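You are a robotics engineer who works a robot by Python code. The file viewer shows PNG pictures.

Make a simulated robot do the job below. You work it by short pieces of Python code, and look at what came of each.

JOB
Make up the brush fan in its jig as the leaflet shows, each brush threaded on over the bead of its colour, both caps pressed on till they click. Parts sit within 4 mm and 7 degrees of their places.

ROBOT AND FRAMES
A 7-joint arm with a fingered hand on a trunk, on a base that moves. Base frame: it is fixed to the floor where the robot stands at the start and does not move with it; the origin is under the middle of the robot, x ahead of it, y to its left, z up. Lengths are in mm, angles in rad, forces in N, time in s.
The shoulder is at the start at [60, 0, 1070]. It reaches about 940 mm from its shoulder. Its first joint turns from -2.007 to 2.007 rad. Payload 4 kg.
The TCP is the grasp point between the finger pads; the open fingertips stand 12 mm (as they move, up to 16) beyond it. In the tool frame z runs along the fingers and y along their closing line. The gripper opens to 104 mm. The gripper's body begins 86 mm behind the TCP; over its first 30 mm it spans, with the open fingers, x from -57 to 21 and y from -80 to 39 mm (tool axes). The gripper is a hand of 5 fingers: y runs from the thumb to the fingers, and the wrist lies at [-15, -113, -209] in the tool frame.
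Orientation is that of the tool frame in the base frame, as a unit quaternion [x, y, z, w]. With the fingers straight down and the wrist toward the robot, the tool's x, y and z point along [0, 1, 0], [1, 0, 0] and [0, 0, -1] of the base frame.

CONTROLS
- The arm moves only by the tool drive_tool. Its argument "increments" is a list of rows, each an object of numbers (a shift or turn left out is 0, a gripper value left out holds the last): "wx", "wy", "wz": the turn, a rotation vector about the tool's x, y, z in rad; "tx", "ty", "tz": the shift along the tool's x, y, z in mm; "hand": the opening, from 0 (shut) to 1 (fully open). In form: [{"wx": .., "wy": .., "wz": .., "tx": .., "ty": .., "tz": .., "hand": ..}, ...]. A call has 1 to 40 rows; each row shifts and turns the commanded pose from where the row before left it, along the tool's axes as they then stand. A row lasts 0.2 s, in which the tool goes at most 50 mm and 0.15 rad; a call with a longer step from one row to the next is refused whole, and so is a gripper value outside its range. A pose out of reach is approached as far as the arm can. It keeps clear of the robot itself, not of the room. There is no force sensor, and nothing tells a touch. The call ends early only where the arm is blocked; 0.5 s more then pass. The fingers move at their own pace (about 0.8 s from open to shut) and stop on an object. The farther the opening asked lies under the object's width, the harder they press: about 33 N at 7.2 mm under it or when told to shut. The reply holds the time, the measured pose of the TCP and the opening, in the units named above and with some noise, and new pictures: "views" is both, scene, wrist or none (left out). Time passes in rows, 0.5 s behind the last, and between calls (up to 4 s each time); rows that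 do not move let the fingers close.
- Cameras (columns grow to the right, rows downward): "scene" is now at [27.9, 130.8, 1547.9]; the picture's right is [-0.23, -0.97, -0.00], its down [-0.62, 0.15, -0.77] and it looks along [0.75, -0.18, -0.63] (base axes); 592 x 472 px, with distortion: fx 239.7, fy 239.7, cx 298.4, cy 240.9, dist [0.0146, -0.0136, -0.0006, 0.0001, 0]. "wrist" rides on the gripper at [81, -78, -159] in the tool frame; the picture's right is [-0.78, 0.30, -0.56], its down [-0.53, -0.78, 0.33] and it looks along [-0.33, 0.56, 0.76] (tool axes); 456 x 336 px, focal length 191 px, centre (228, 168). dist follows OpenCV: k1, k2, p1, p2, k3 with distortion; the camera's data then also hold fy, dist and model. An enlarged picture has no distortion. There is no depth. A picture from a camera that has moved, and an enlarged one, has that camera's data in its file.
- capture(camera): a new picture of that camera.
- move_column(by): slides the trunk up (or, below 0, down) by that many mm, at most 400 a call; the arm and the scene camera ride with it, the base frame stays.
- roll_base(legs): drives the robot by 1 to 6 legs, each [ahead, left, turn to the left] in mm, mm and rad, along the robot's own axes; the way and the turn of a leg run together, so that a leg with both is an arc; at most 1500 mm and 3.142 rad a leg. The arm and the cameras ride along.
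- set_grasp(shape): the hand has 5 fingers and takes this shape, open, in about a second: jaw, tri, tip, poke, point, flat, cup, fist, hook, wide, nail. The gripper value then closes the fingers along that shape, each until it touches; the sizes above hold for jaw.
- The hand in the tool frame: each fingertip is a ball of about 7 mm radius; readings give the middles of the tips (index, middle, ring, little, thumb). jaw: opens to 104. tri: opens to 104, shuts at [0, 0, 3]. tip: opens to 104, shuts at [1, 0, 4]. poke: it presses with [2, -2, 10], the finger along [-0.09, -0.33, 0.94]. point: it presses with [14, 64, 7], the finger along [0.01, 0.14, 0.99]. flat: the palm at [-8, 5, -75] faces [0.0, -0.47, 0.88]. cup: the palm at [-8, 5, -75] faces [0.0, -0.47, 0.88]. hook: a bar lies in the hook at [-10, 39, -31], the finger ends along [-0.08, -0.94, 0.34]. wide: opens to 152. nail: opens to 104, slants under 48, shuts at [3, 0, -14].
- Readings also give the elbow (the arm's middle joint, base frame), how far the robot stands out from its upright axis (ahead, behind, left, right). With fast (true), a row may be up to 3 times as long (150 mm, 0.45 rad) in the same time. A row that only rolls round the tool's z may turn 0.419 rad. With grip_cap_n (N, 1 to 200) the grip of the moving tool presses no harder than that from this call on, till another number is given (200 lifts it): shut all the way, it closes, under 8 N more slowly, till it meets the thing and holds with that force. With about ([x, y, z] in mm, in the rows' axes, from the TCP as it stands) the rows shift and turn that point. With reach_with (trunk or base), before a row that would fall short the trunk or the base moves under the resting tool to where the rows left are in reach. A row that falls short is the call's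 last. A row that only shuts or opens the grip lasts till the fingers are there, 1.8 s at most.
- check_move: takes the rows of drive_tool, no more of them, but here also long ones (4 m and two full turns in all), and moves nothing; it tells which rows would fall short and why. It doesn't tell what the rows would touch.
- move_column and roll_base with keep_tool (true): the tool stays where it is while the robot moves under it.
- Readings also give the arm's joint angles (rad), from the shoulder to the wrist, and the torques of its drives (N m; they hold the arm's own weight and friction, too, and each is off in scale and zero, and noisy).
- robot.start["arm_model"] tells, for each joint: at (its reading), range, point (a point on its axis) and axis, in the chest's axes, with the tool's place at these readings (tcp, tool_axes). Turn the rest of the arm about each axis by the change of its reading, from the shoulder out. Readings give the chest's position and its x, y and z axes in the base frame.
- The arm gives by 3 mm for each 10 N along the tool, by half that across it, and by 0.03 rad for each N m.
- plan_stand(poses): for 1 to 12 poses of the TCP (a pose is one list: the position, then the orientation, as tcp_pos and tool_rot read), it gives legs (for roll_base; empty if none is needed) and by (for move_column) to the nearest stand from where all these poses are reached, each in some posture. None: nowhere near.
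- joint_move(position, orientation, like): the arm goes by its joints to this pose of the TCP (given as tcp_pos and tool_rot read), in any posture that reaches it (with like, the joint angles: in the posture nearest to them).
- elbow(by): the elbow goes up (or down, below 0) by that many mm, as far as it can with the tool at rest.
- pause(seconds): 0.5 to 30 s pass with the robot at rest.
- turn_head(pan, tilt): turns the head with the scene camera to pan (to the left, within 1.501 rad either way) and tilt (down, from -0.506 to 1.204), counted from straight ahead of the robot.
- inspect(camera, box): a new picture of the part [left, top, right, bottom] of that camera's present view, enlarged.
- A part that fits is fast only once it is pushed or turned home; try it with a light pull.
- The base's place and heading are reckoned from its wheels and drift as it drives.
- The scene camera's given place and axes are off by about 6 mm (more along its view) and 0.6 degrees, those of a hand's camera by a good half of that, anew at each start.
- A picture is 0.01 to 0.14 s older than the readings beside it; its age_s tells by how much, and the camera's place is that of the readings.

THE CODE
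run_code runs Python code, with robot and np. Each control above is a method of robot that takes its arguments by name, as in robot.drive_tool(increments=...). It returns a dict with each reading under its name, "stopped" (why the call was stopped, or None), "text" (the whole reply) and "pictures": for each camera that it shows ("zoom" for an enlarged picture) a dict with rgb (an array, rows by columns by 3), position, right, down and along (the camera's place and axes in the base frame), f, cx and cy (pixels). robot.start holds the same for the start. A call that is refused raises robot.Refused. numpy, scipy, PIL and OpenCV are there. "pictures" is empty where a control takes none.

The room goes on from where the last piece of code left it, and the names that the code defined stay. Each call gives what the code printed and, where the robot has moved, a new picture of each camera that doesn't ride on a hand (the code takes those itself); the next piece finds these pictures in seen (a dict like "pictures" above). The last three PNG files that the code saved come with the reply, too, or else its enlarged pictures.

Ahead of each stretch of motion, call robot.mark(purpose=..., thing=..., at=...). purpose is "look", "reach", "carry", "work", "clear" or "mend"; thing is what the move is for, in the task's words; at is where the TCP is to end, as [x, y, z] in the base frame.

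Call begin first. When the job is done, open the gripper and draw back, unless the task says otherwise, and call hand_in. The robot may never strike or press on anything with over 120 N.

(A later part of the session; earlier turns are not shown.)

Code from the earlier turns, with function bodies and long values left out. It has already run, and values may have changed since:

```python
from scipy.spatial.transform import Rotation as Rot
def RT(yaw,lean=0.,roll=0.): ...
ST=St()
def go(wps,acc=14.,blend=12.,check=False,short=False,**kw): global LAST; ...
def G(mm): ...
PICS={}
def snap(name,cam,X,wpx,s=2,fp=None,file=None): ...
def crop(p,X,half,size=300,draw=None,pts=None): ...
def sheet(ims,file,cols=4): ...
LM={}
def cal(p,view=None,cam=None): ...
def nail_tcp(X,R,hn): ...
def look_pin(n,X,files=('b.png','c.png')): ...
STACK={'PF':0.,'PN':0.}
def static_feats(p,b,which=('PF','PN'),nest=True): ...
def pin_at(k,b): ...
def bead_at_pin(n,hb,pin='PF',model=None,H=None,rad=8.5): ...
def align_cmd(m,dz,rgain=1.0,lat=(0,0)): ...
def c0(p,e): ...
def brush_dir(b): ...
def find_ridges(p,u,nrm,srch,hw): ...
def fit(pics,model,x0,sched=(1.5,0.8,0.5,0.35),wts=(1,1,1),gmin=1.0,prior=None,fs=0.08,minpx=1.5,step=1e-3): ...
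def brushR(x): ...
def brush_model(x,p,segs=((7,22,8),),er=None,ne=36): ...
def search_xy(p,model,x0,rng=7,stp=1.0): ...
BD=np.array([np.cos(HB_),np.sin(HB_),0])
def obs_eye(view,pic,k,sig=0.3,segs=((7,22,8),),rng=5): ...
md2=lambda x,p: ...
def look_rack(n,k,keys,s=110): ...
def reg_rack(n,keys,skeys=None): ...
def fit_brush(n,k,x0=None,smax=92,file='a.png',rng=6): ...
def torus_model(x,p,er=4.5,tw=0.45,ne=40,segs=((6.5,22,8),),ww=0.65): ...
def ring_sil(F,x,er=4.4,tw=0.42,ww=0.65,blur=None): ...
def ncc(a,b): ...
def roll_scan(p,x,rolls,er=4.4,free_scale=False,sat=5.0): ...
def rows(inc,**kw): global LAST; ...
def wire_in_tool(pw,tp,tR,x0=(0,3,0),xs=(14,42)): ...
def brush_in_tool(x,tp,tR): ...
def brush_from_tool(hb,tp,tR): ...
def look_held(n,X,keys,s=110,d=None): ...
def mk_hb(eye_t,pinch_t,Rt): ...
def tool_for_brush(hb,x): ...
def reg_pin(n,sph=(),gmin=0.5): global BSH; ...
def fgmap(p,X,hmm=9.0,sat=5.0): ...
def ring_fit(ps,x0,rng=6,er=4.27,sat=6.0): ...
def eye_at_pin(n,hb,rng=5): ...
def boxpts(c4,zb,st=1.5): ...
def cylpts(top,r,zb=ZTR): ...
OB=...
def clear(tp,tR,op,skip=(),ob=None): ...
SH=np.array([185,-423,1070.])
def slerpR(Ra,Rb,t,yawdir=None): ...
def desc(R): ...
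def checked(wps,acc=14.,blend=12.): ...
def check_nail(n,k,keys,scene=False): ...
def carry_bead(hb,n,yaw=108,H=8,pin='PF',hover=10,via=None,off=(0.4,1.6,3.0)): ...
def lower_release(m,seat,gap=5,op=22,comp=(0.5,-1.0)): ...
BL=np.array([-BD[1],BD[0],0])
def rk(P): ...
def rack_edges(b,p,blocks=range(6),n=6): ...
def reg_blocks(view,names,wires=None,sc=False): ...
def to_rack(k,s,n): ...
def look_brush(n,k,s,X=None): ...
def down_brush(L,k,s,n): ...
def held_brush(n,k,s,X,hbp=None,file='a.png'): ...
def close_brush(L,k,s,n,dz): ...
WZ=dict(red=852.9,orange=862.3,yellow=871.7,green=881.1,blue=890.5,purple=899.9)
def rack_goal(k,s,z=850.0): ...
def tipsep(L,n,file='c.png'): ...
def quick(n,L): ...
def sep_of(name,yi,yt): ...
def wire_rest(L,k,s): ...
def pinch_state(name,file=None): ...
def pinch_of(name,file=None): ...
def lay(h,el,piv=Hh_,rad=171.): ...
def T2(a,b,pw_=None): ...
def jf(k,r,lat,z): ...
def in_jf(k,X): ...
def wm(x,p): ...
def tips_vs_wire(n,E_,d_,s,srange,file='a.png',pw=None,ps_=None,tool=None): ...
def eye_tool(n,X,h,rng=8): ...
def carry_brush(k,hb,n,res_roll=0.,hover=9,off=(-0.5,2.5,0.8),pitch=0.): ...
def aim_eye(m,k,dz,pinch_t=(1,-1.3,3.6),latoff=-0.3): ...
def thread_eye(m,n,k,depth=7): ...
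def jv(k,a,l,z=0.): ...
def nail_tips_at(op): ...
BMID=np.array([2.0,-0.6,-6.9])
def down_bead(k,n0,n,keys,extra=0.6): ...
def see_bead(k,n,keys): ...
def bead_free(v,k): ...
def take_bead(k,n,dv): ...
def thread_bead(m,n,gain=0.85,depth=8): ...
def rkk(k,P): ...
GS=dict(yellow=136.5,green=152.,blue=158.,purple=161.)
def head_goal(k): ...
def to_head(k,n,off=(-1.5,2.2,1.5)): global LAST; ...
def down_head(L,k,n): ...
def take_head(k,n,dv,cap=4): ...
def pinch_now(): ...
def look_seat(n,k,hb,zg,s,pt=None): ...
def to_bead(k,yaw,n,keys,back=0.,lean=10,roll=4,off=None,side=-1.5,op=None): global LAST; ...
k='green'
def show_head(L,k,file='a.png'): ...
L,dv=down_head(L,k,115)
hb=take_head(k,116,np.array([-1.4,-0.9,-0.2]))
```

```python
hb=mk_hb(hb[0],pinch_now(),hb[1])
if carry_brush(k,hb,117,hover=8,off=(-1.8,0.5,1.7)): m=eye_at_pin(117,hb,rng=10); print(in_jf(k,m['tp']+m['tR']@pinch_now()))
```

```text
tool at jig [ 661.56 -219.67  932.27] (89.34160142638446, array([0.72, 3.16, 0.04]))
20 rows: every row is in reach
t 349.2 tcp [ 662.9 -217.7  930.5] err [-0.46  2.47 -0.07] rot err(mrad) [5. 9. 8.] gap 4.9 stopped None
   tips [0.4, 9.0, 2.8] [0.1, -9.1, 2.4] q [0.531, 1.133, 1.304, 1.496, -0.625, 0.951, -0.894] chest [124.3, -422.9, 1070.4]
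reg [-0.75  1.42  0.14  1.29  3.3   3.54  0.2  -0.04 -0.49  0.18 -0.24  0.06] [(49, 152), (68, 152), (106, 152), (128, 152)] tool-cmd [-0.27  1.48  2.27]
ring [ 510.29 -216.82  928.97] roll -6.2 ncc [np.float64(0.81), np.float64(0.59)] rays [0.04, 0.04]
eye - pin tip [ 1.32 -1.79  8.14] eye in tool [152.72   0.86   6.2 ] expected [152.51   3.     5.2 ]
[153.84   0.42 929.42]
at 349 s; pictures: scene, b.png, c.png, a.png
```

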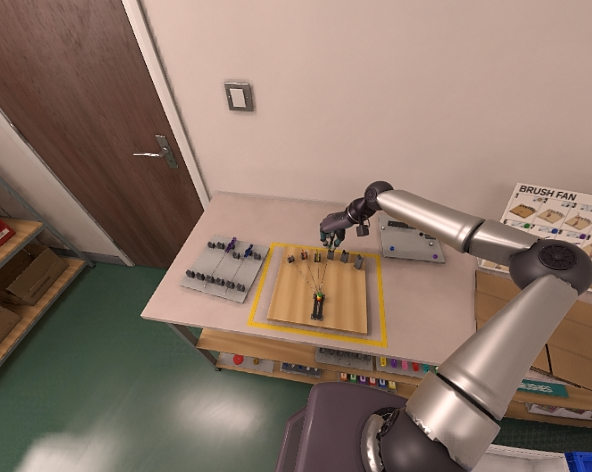

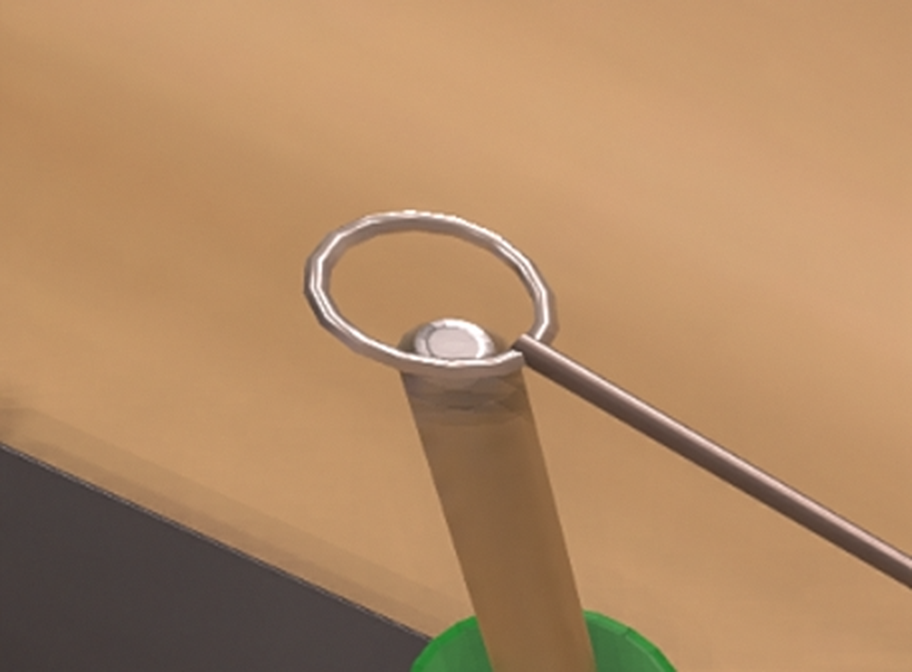

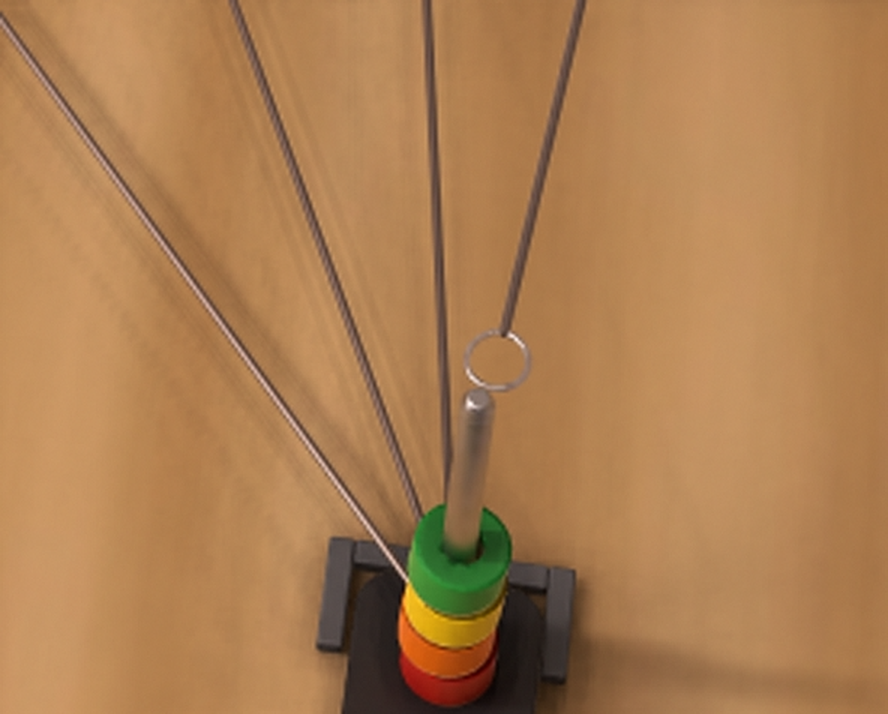

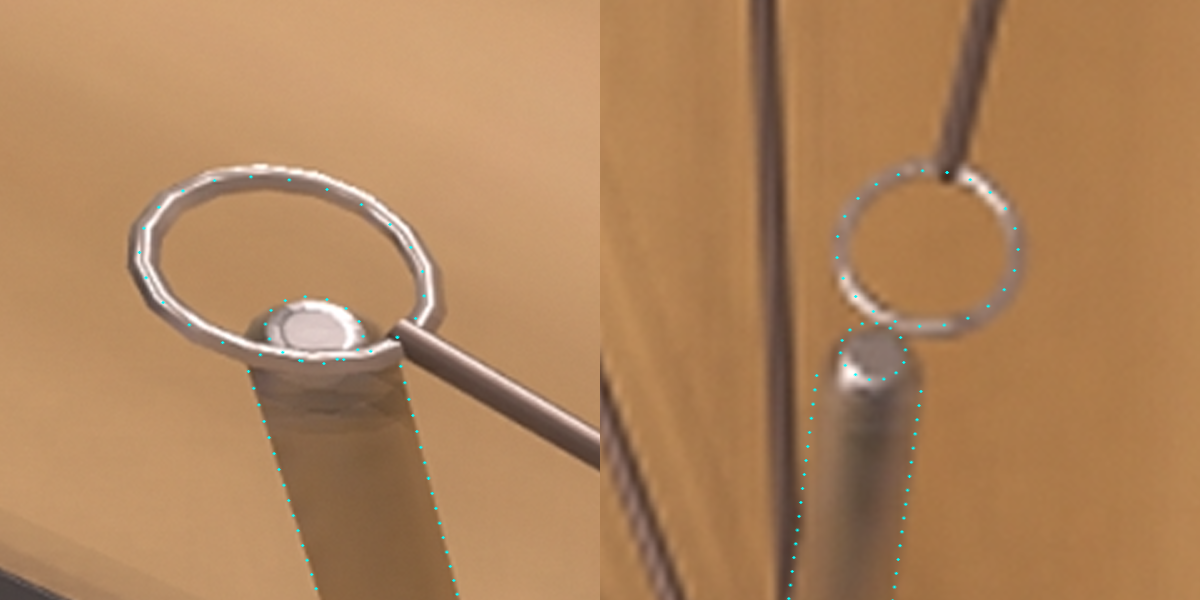

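```python
def thread_eye2(m,n,k,depth=7,roll=0.):
    eye=m['x'][:3]; pcn=m['tp']+m['tR']@pinch_now(); v=pcn-eye; Lg=np.linalg.norm(v)
    ge=m['pin']+[0,0,2.5]; gv=jf(k,Lg,-0.3,ge[2])-ge; w=np.cross(v/Lg,gv/np.linalg.norm(gv))+np.radians(roll)*v/Lg; dR=Rot.from_rotvec(w).as_matrix()
    pc=ST.p+ge+dR@(m['tp']-eye)-m['tp']; Rc=dR@ST.R; print('turn',np.degrees(w))
    go([dict(p=pc,R=Rc,v=4.),dict(p=pc+[0,0,-2.5-depth],v=4.)],blend=0.4)
    hb=brush_in_tool(m['x'],m['tp'],m['tR']); look_pin(n,m['pin']+[0,0,-5]); m=eye_at_pin(n,hb,rng=3); print('pinch in the V frame',in_jf(k,m['tp']+m['tR']@pinch_now())); return m
m=thread_eye2(m,118,k,roll=3.0)
```

```text
turn [ 3.    0.14 -0.92]
t 351.2 tcp [ 661.5 -217.1  915.4] err [-0.5   3.94  0.51] rot err(mrad) [-3. 14.  6.] gap 4.9 stopped None
   tips [0.4, 9.0, 2.8] [0.1, -9.1, 2.4] q [0.559, 1.173, 1.299, 1.527, -0.623, 0.895, -0.911] chest [124.2, -423.0, 1070.4]
reg [-1.    1.26 -0.76  0.18  5.9   5.09  0.19 -0.16 -0.64 -0.05 -0.24  0.08] [(44, 152), (75, 152), (94, 152), (128, 152)] tool-cmd [-0.74  0.73  2.18]
ring [ 508.37 -215.3   913.61] roll -2.8 ncc [np.float64(0.67), np.float64(0.5)] rays [0.02, 0.02]
eye - pin tip [-0.38 -0.29 -7.21] eye in tool [152.86   1.1    6.67] expected [152.72   0.86   6.2 ]
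pinch in the V frame [152.28  -1.09 913.67]
at 351 s; pictures: scene, b.png, c.png, a.png
```

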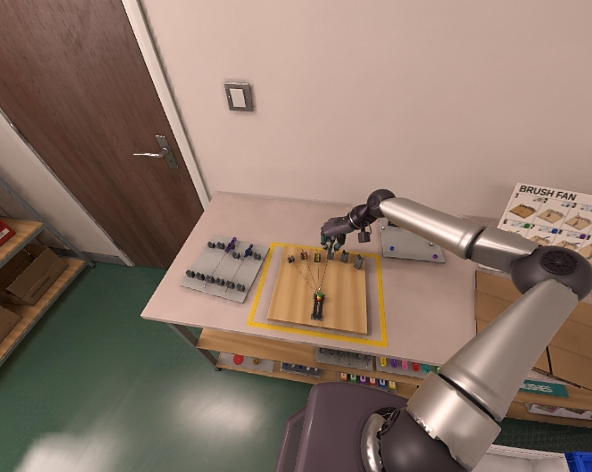

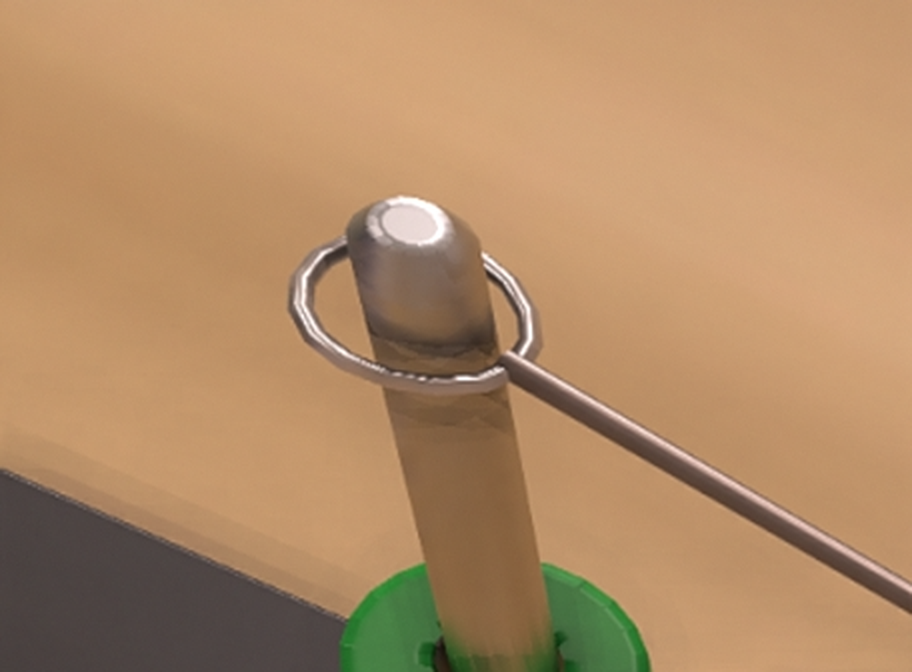

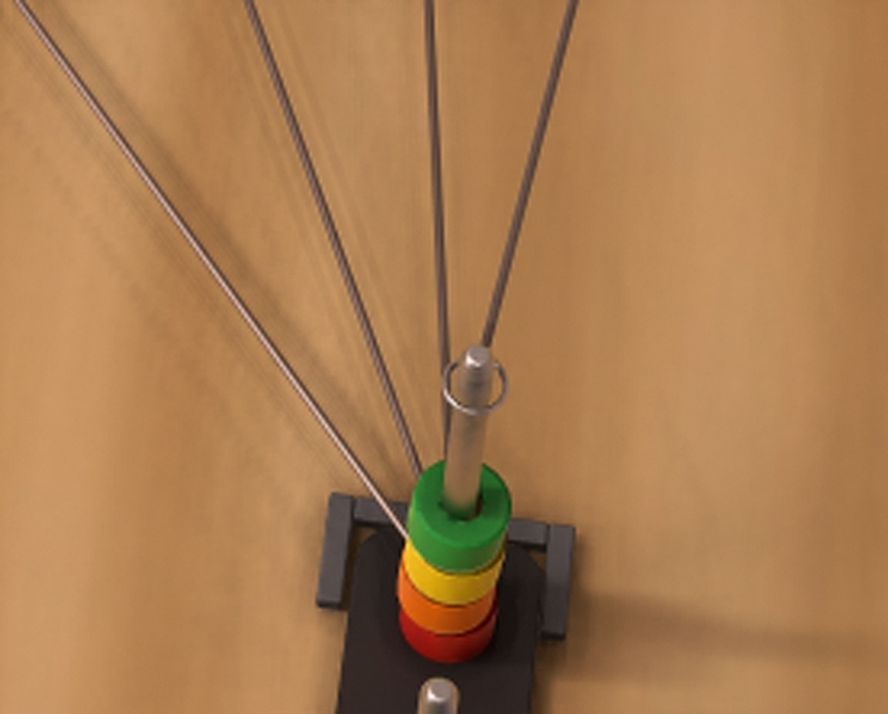

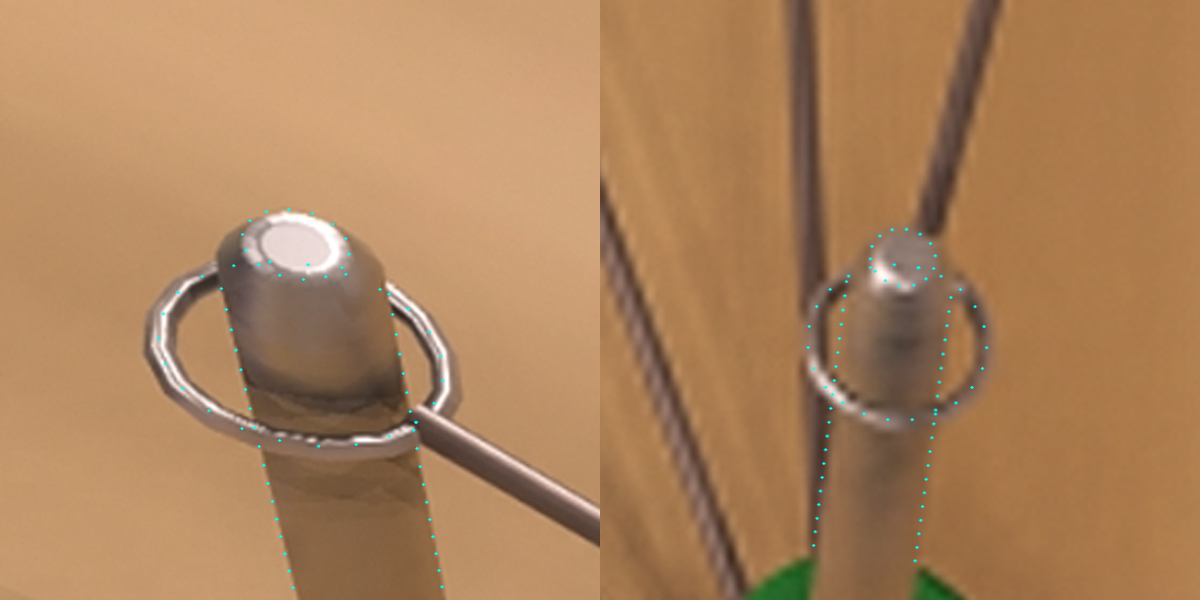

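```python
hbB=brush_in_tool(m['x'],m['tp'],m['tR'])
pv=in_jf(k,m['tp']+m['tR']@pinch_now()); print(pv,in_jf(k,m['x'][:3]))
dz=WZ[k]+9-pv[2]+0.5
go([dict(p=ST.p+jv(k,0.3,0.3,dz+6),v=12.),dict(p=ST.p+jv(k,0.3,0.3,dz),v=6.)],blend=2,acc=6)
q=look_seat(119,k,hbB,WZ[k]+9,GS[k])
```

```text
[152.28  -1.09 913.67] [ -0.37  -0.3  913.61]
t 352.5 tcp [ 660.  -217.8  891.1] err [-2.31  2.94 -0.72] rot err(mrad) [-3. 14.  6.] gap 4.9 stopped None
   tips [0.4, 9.0, 2.8] [0.1, -9.1, 2.4] q [0.552, 1.204, 1.265, 1.536, -0.641, 0.857, -0.925] chest [124.3, -423.0, 1070.4]
reg [-0.21  2.01 -1.41  0.61  3.78  3.4   0.23 -0.17 -0.67 -0.02 -0.26  0.08] [(37, 152), (93, 152), (83, 152), (129, 152)] tool-cmd [-0.95  0.07  1.99]
ring [ 508.23 -215.11  890.96] roll -4.0 ncc [np.float64(0.58), np.float64(0.26)] rays [0.09, 0.09]
eye [ -0.54  -0.09 890.96] pinch [152.34  -1.43 890.42] wire at the pinch [  0.92 890.61] [(13, 16), (16, 16)] seat 881.1
at 352 s; pictures: scene, b.png, a.png, c.png
```

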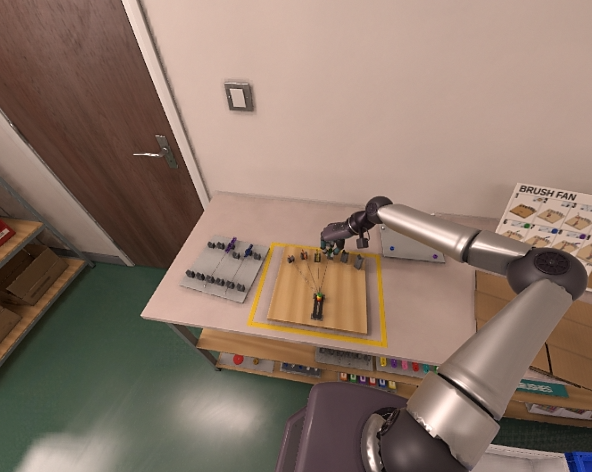

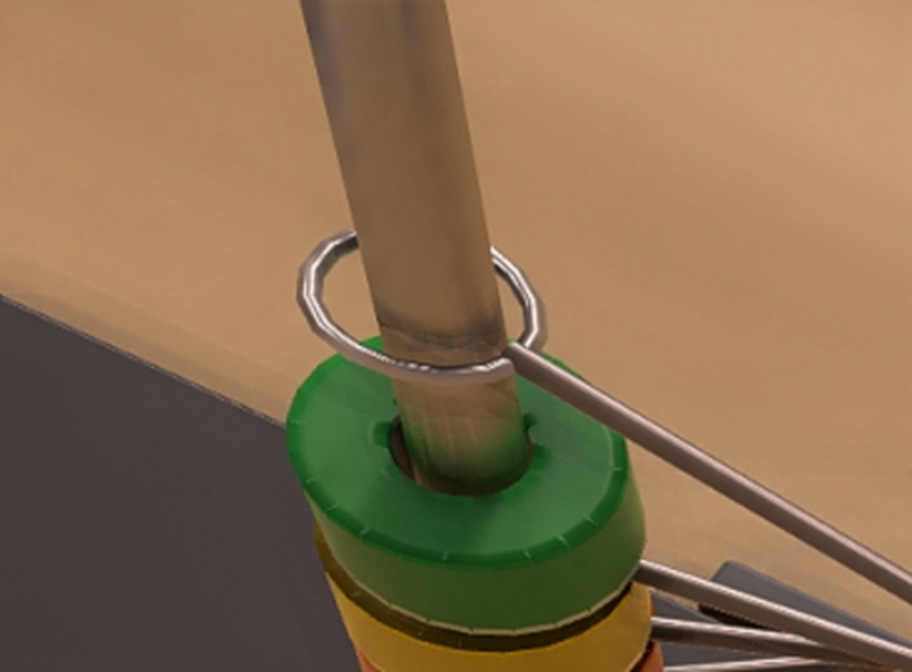

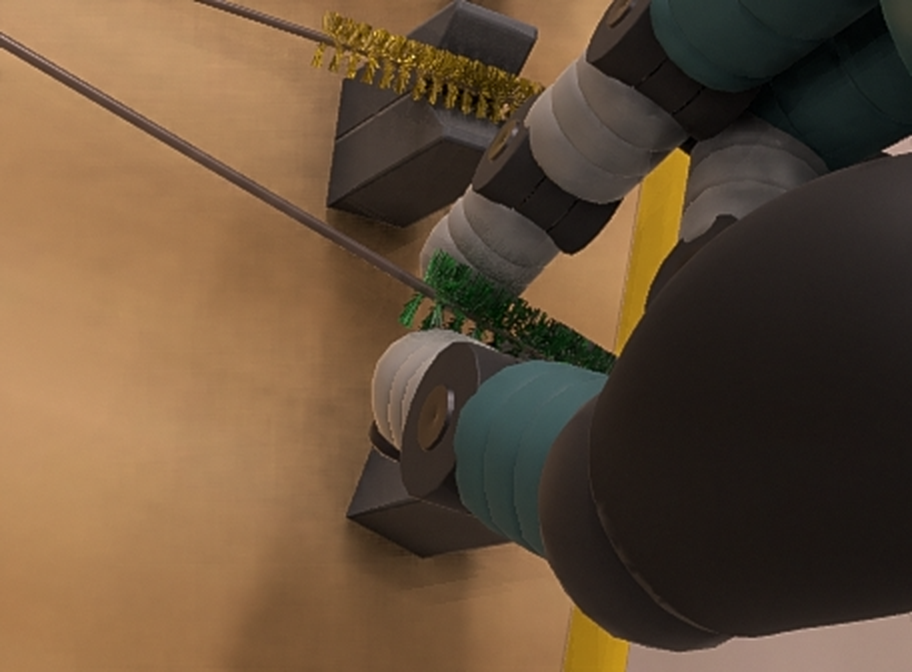

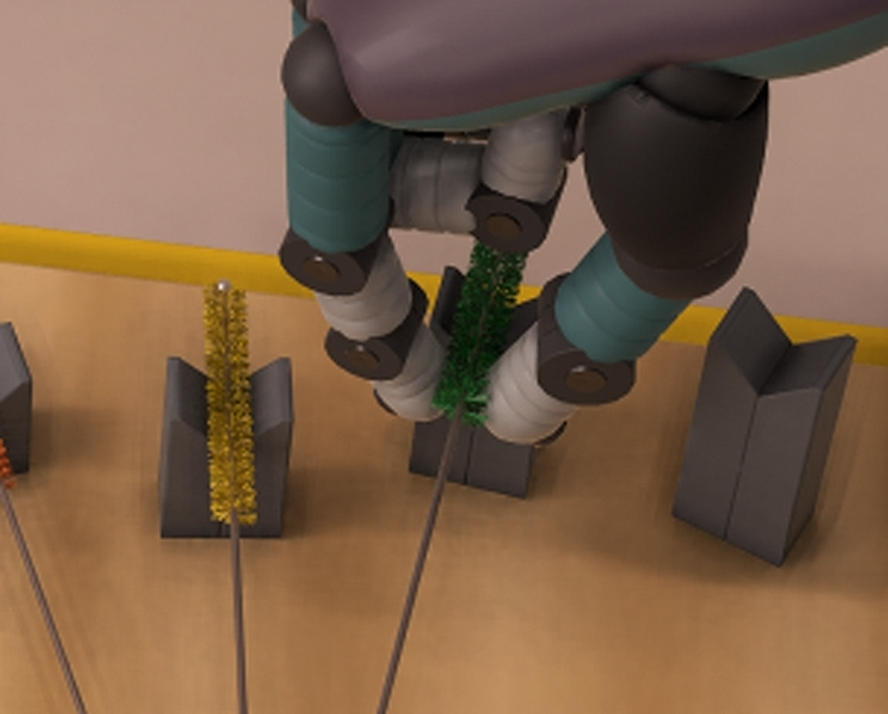

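```python
go(dict(p=ST.p+jv(k,0.2,-0.7,-8.3),v=3.))
robot.mark(purpose='clear',thing='green brush',at=[round(float(v),1) for v in ST.p])
rows([dict(hand=G(6)),dict(hand=G(9)),dict(hand=G(13)),dict(hand=G(18))])
q=look_seat(120,k,hbB,WZ[k]+0.5,GS[k])
```

```text
t 353.4 tcp [ 659.6 -218.9  883.7] err [-2.89  2.55  0.18] rot err(mrad) [-1. 14.  6.] gap 4.9 stopped None
   tips [0.4, 9.0, 2.8] [0.1, -9.1, 2.4] q [0.552, 1.216, 1.253, 1.541, -0.648, 0.843, -0.93] chest [124.3, -423.0, 1070.4]
t 355.2 tcp [ 659.3 -219.   883.5] err [-3.19  2.45 -0.02] rot err(mrad) [-1. 14.  6.] gap 18.4 stopped None
   tips [-0.3, 16.2, 4.0] [-0.2, -16.1, 2.2] q [0.552, 1.216, 1.253, 1.541, -0.648, 0.843, -0.93] chest [124.3, -423.0, 1070.4]
[[-0.3, 16.2, 4.0], [-9.6, -4.2, -47.8], [-25.0, -6.3, -56.6], [-35.6, -8.4, -62.4], [-0.2, -16.1, 2.2]]
reg [-1.02  0.83 -2.42  0.4   1.8   1.15  0.28 -0.12 -0.72 -0.08 -0.17  0.19] [(24, 152), (104, 152), (80, 152), (125, 152)] tool-cmd [-1.62 -0.4   1.46]
ring [ 508.07 -214.94  880.3 ] roll 5.7 ncc [np.float64(0.45), np.float64(0.17)] rays [0.06, 0.06]
eye [ -0.63  -0.12 880.3 ] pinch [152.45  -2.7  881.57] wire at the pinch [ -0.69 880.15] [(15, 16), (16, 16)] seat 881.1
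at 355 s; pictures: scene, b.png, a.png, c.png
```

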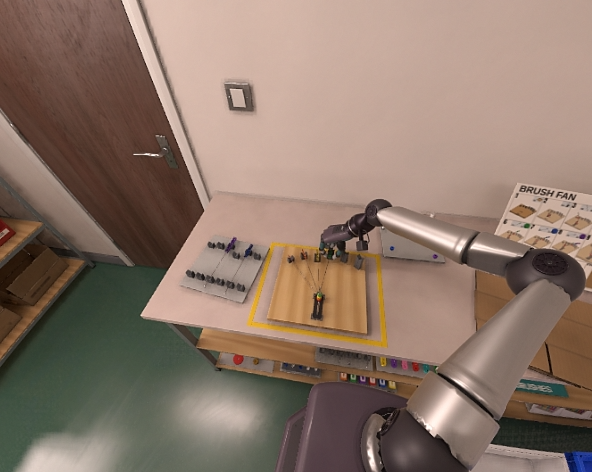

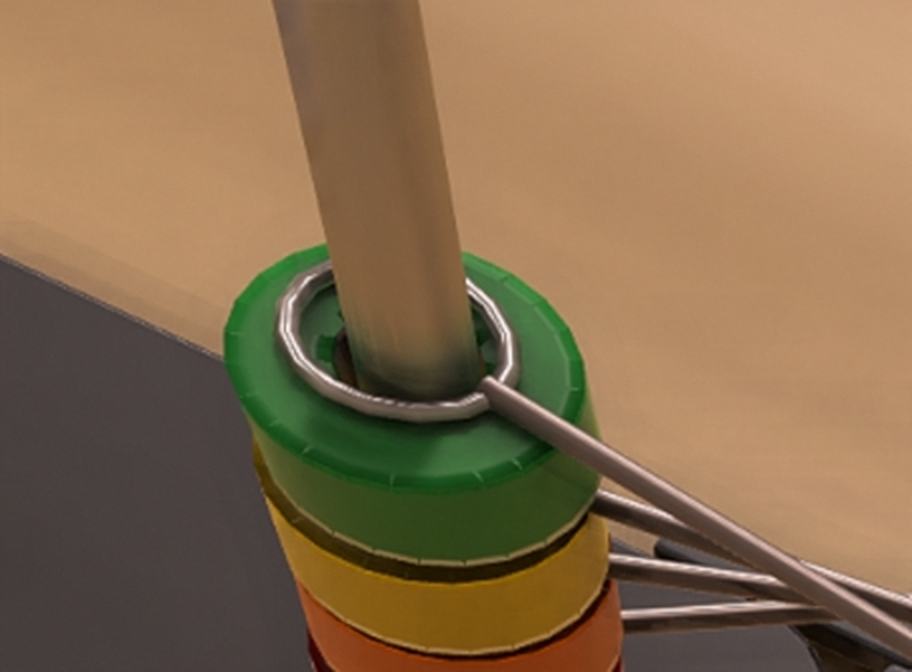

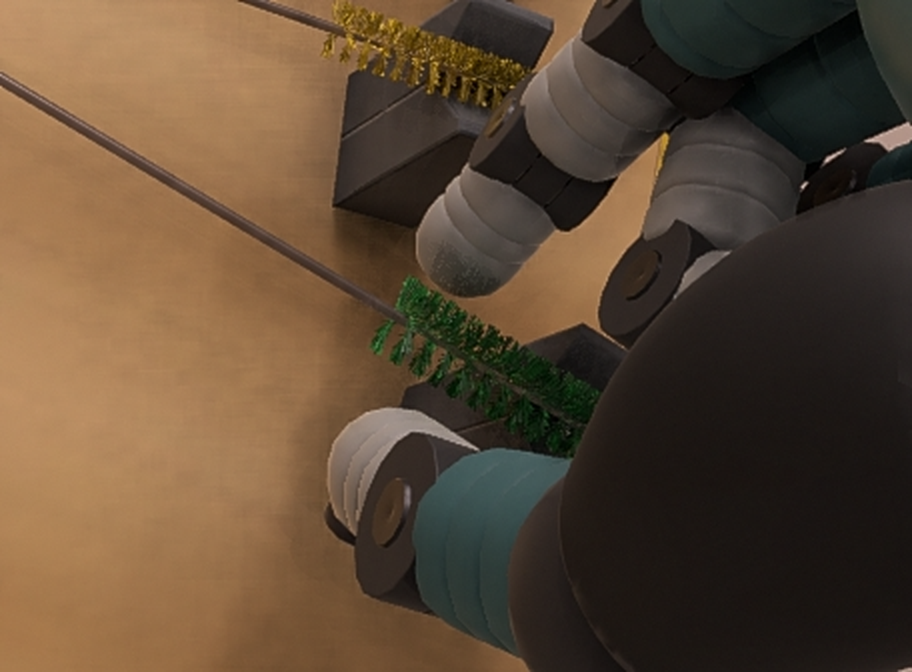

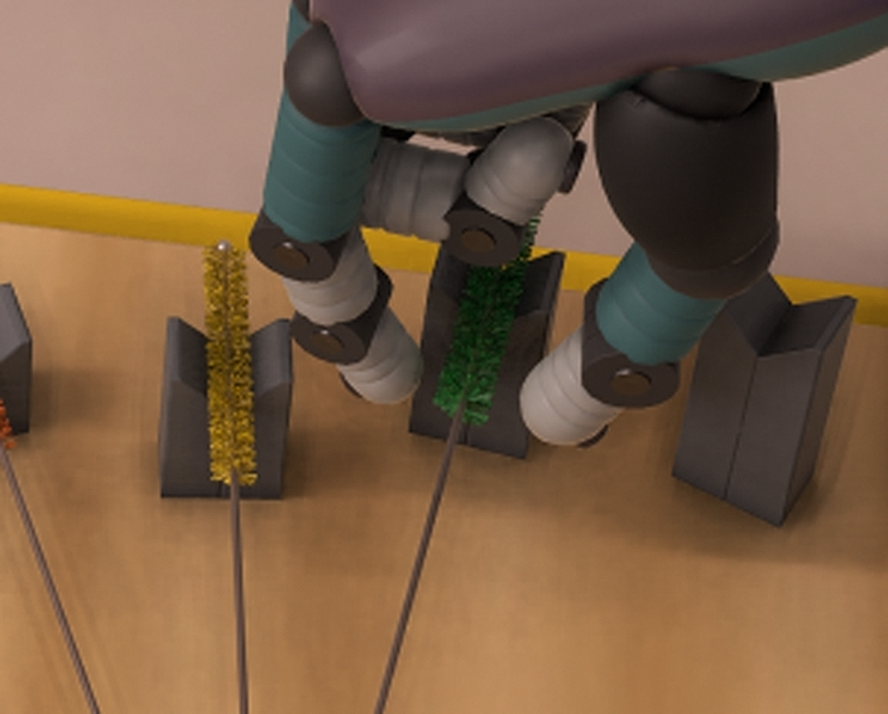

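```python
STACK['PF']+=1.4
for yaw in (60,75,85,95):
    Ro=RT(yaw,10,4); g=nail_tcp(LM['blue'],Ro,3); w=g+Ro@[-15,-113,-209]
    print(yaw,clear(g,Ro,22,skip=('blue',)),round(np.linalg.norm(w-SH)))
keys=['blue','black','purple']
to_bead('blue',78,121,keys,off=(0.5,4.5,-2),side=0.7)
```

```text
60 ('cap1', np.float64(50.8), np.float64(2.0)) 621
75 ('cap1', np.float64(42.7), np.float64(2.0)) 649
85 ('cap1', np.float64(40.6), np.float64(2.0)) 666
95 ('cap1', np.float64(41.6), np.float64(2.0)) 681
14 rows: every row is in reach
t 358.2 tcp [ 793.8 -440.2  870.2] err [-1.35  3.3  -2.41] rot err(mrad) [ 3. 10.  8.] gap 18.5 stopped None
   tips [-0.3, 16.2, 4.0] [1.1, -17.9, 3.5] q [0.539, 1.414, 1.194, 0.728, -0.574, 1.428, -1.257] chest [125.2, -423.5, 1069.0]
wrist offsets [[-0.18, 0.13, -0.03]]
reg w121 [ 0.18 -0.13  0.02 -0.04 -0.05  0.03] rms 0.01 1
tool-cmd [-1.16  2.16 -3.46] [0.19 0.29 0.45]
at 359 s; pictures: scene, a.png, b.png
```

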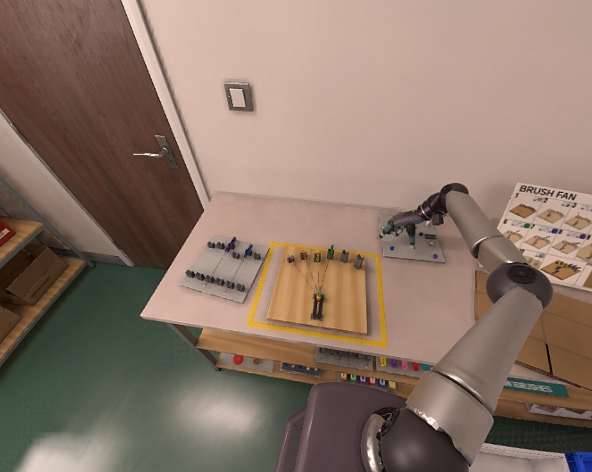

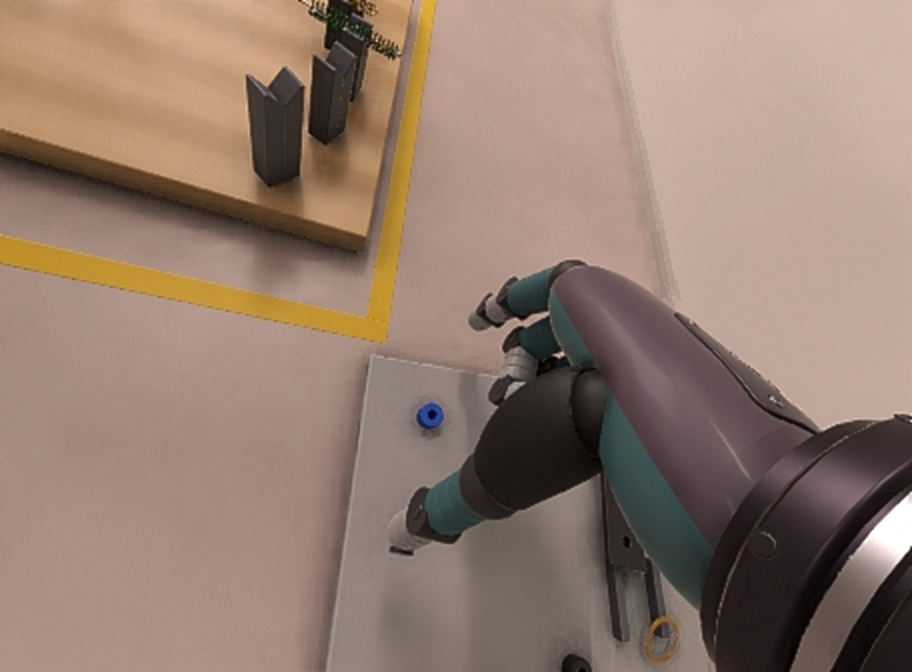

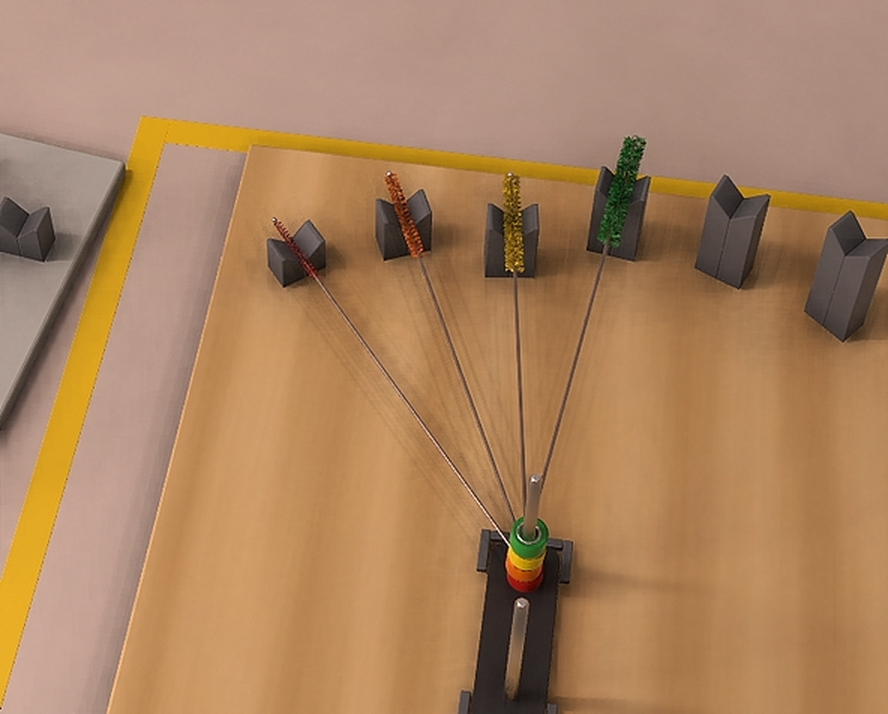

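```python
snap('w121_ring','wrist',[959.5,-531.4,834.5],76,file='a.png')
dv=down_bead('blue',121,122,keys); print(bead_free('w122','blue')-BMID)
snap('s122_g','scene',LM['blue'],45,file='c.png',s=1.5)
```

```text
t 361.2 tcp [ 794.4 -436.4  827.8] err [-1.74  4.85 -2.36] rot err(mrad) [ 3. 10.  8.] gap 25.6 stopped None
   tips [3.2, 17.0, -14.0] [2.2, -23.2, -15.3] q [0.529, 1.475, 1.189, 0.719, -0.604, 1.382, -1.279] chest [125.0, -423.6, 1066.8]
wrist offsets [[-0.27, 0.23, 0.08]]
reg w122 [ 0.24 -0.26  0.01 -0.01 -0.01  0.04] rms 0.01 1
tool-cmd [-0.88  3.69 -1.9 ] bead mid in tool [ 1.59 -2.   -4.68] to go (tool) [-0.41 -1.4   2.22] nail height 5.7 [3.2, 17.0, -14.0] [2.2, -23.2, -15.3]
w122 blue z 838.01 82 mid in tool [ 1.96 -2.35 -5.34]
[-0.04 -1.75  1.56]
at 361 s; pictures: scene, a.png, b.png, c.png
```

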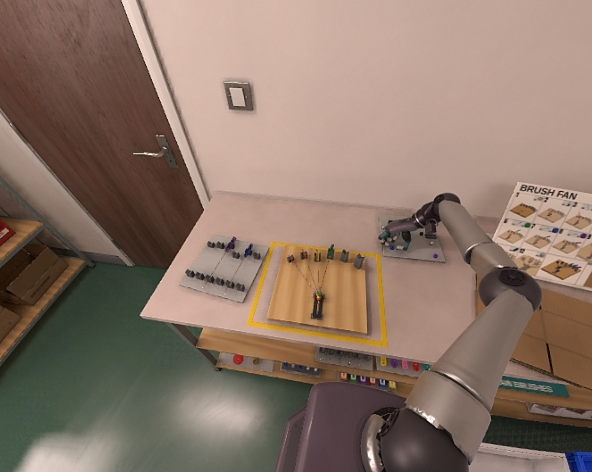

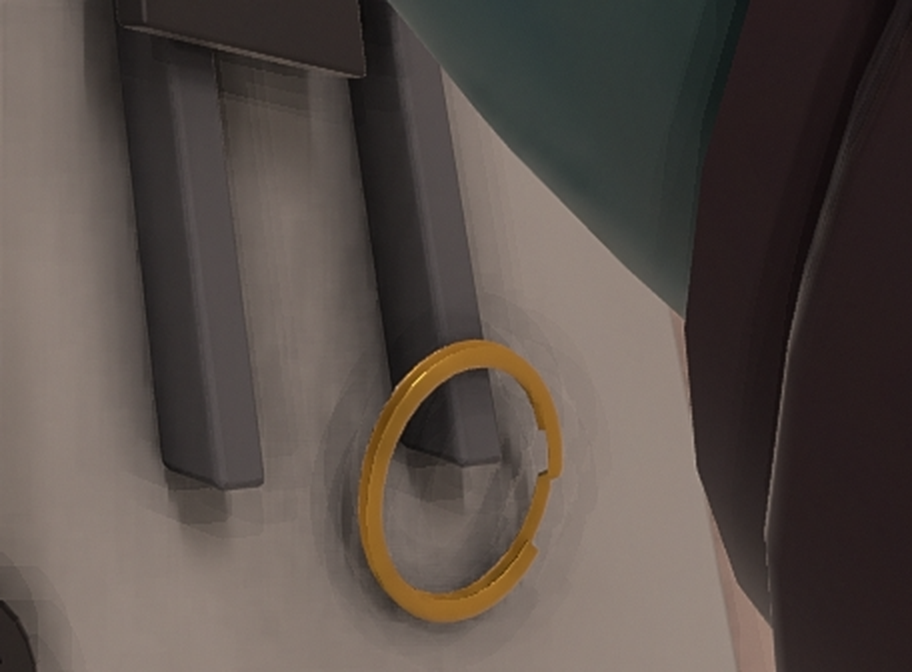

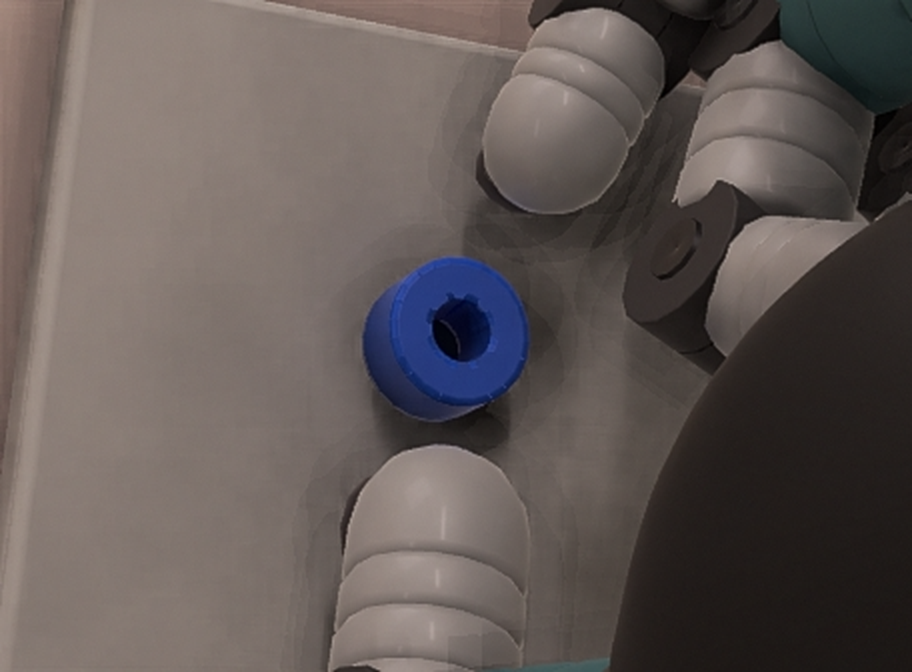

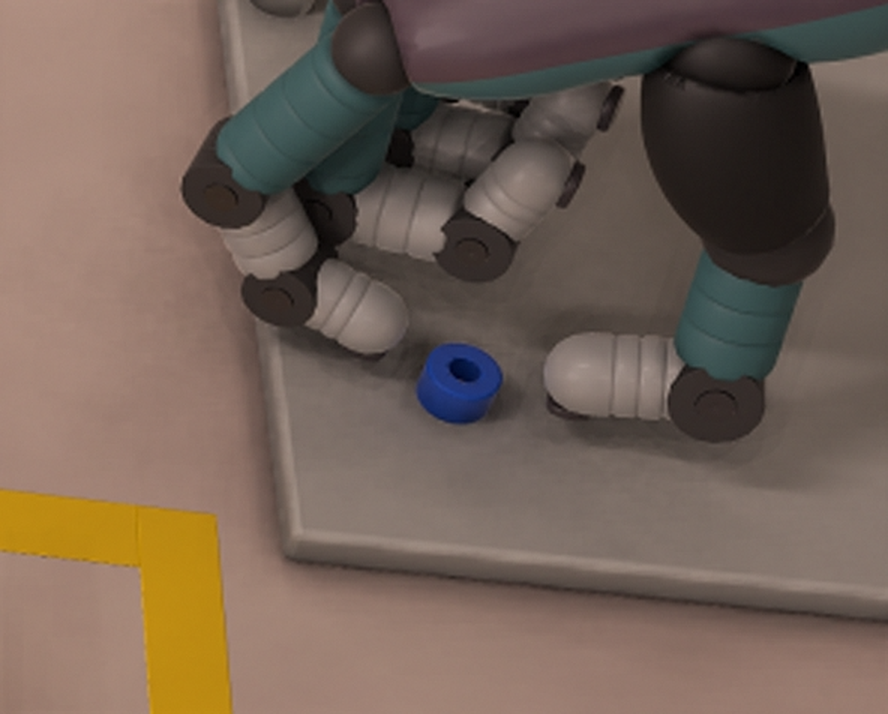

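```python
hb=take_bead('blue',123,np.array([-0.2,-1.5,1.8]))
```

```text
t 362.9 tcp [ 793.9 -439.   827. ] err [-1.8   3.81 -1.46] rot err(mrad) [ 3. 10.  8.] gap 7.7 stopped None
   tips [3.4, 10.1, -13.1] [3.3, -13.3, -14.9] q [0.531, 1.478, 1.187, 0.719, -0.604, 1.382, -1.283] chest [124.9, -423.6, 1066.8]
[[3.4, 10.1, -13.1], [-9.3, -3.7, -53.4], [-25.2, -7.0, -60.3], [-36.0, -7.2, -65.7], [3.3, -13.3, -14.9]]
t 363.8 tcp [ 796.1 -439.2  835.7] err [ 0.4   3.61 -2.76] rot err(mrad) [ 3. 10.  8.] gap 8.0 stopped None
   tips [3.4, 10.1, -13.1] [3.3, -13.3, -14.9] q [0.529, 1.463, 1.189, 0.714, -0.597, 1.396, -1.278] chest [125.0, -423.6, 1066.8]
w123 top (tool) [  2.88  -1.96 -10.3 ] axis (tool) [ 0.23 -0.14 -0.96] tilt deg (world) [-3.83 -3.56] 60 65 tips [  3.33   9.9  -14.  ] [  2.05 -13.05 -14.6 ]
guess [ 2.25 -1.35 -9.1 ] [ 0.25 -0.09 -0.96]
at 364 s; pictures: scene, b.png, a.png
```

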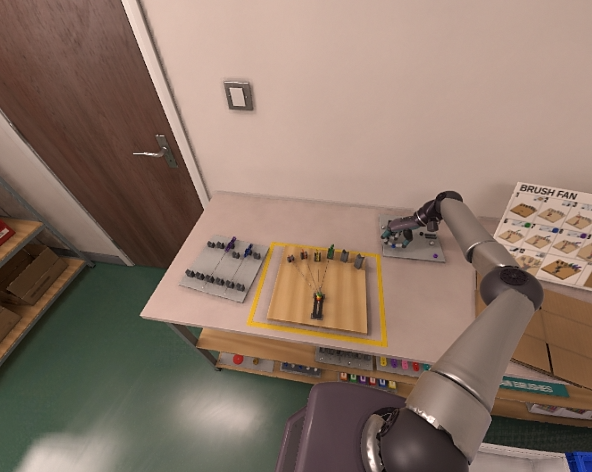

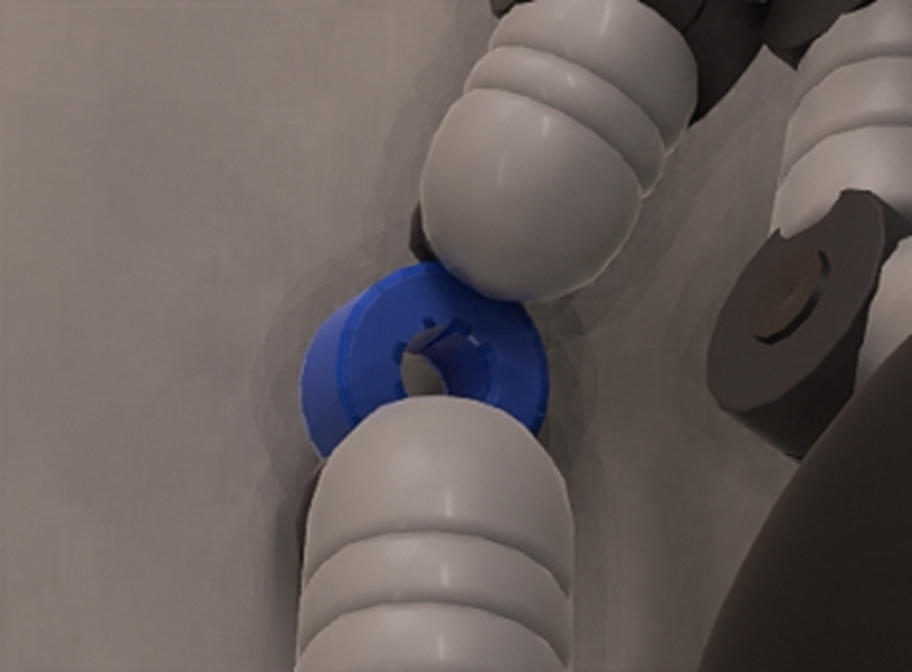

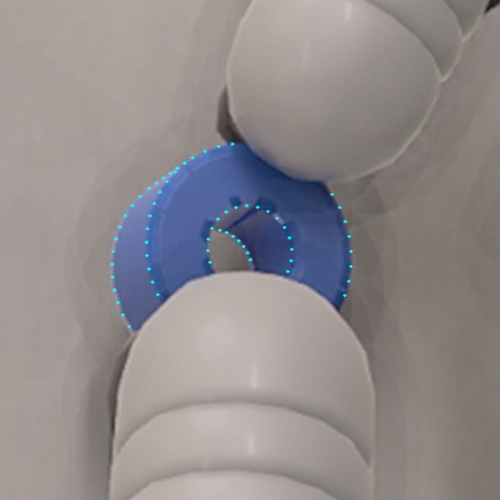

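```python
del OB['blue']; a0=np.array([0.255,-0.14,-0.96]); hb=(np.array([2.7,-1.85,-10.0]),a0/np.linalg.norm(a0))
if carry_bead(hb,124,hover=6,off=(-1.6,2.2,0.4)): m=bead_at_pin(124,hb)
```

```text
14 rows: every row is in reach
t 367.1 tcp [ 509.6 -215.2  924.8] err [-0.63  1.46  0.89] rot err(mrad) [ 1. 12.  8.] gap 8.1 stopped None
   tips [3.4, 10.1, -13.1] [3.3, -13.3, -14.9] q [0.531, 1.094, 1.356, 1.747, -0.541, 1.138, -0.881] chest [125.5, -423.2, 1070.9]
reg [-0.95  1.66 -4.86  0.12  0.24 -2.24  0.22 -0.08 -0.49  0.22 -0.1   0.1 ] [(6, 152), (56, 152), (69, 152), (119, 152)] held [(61, 142), (59, 142)] of [62, 76] med 0.055 tool-cmd [ 1.18 -1.62  6.7 ]
bottom - pin tip [ 2.5  -3.55 11.76] tilt [1.27 0.63] in tool [ 2.35 -1.44 -9.48] [ 0.24 -0.13 -0.96]
at 367 s; pictures: scene, b.png, c.png, a.png
```

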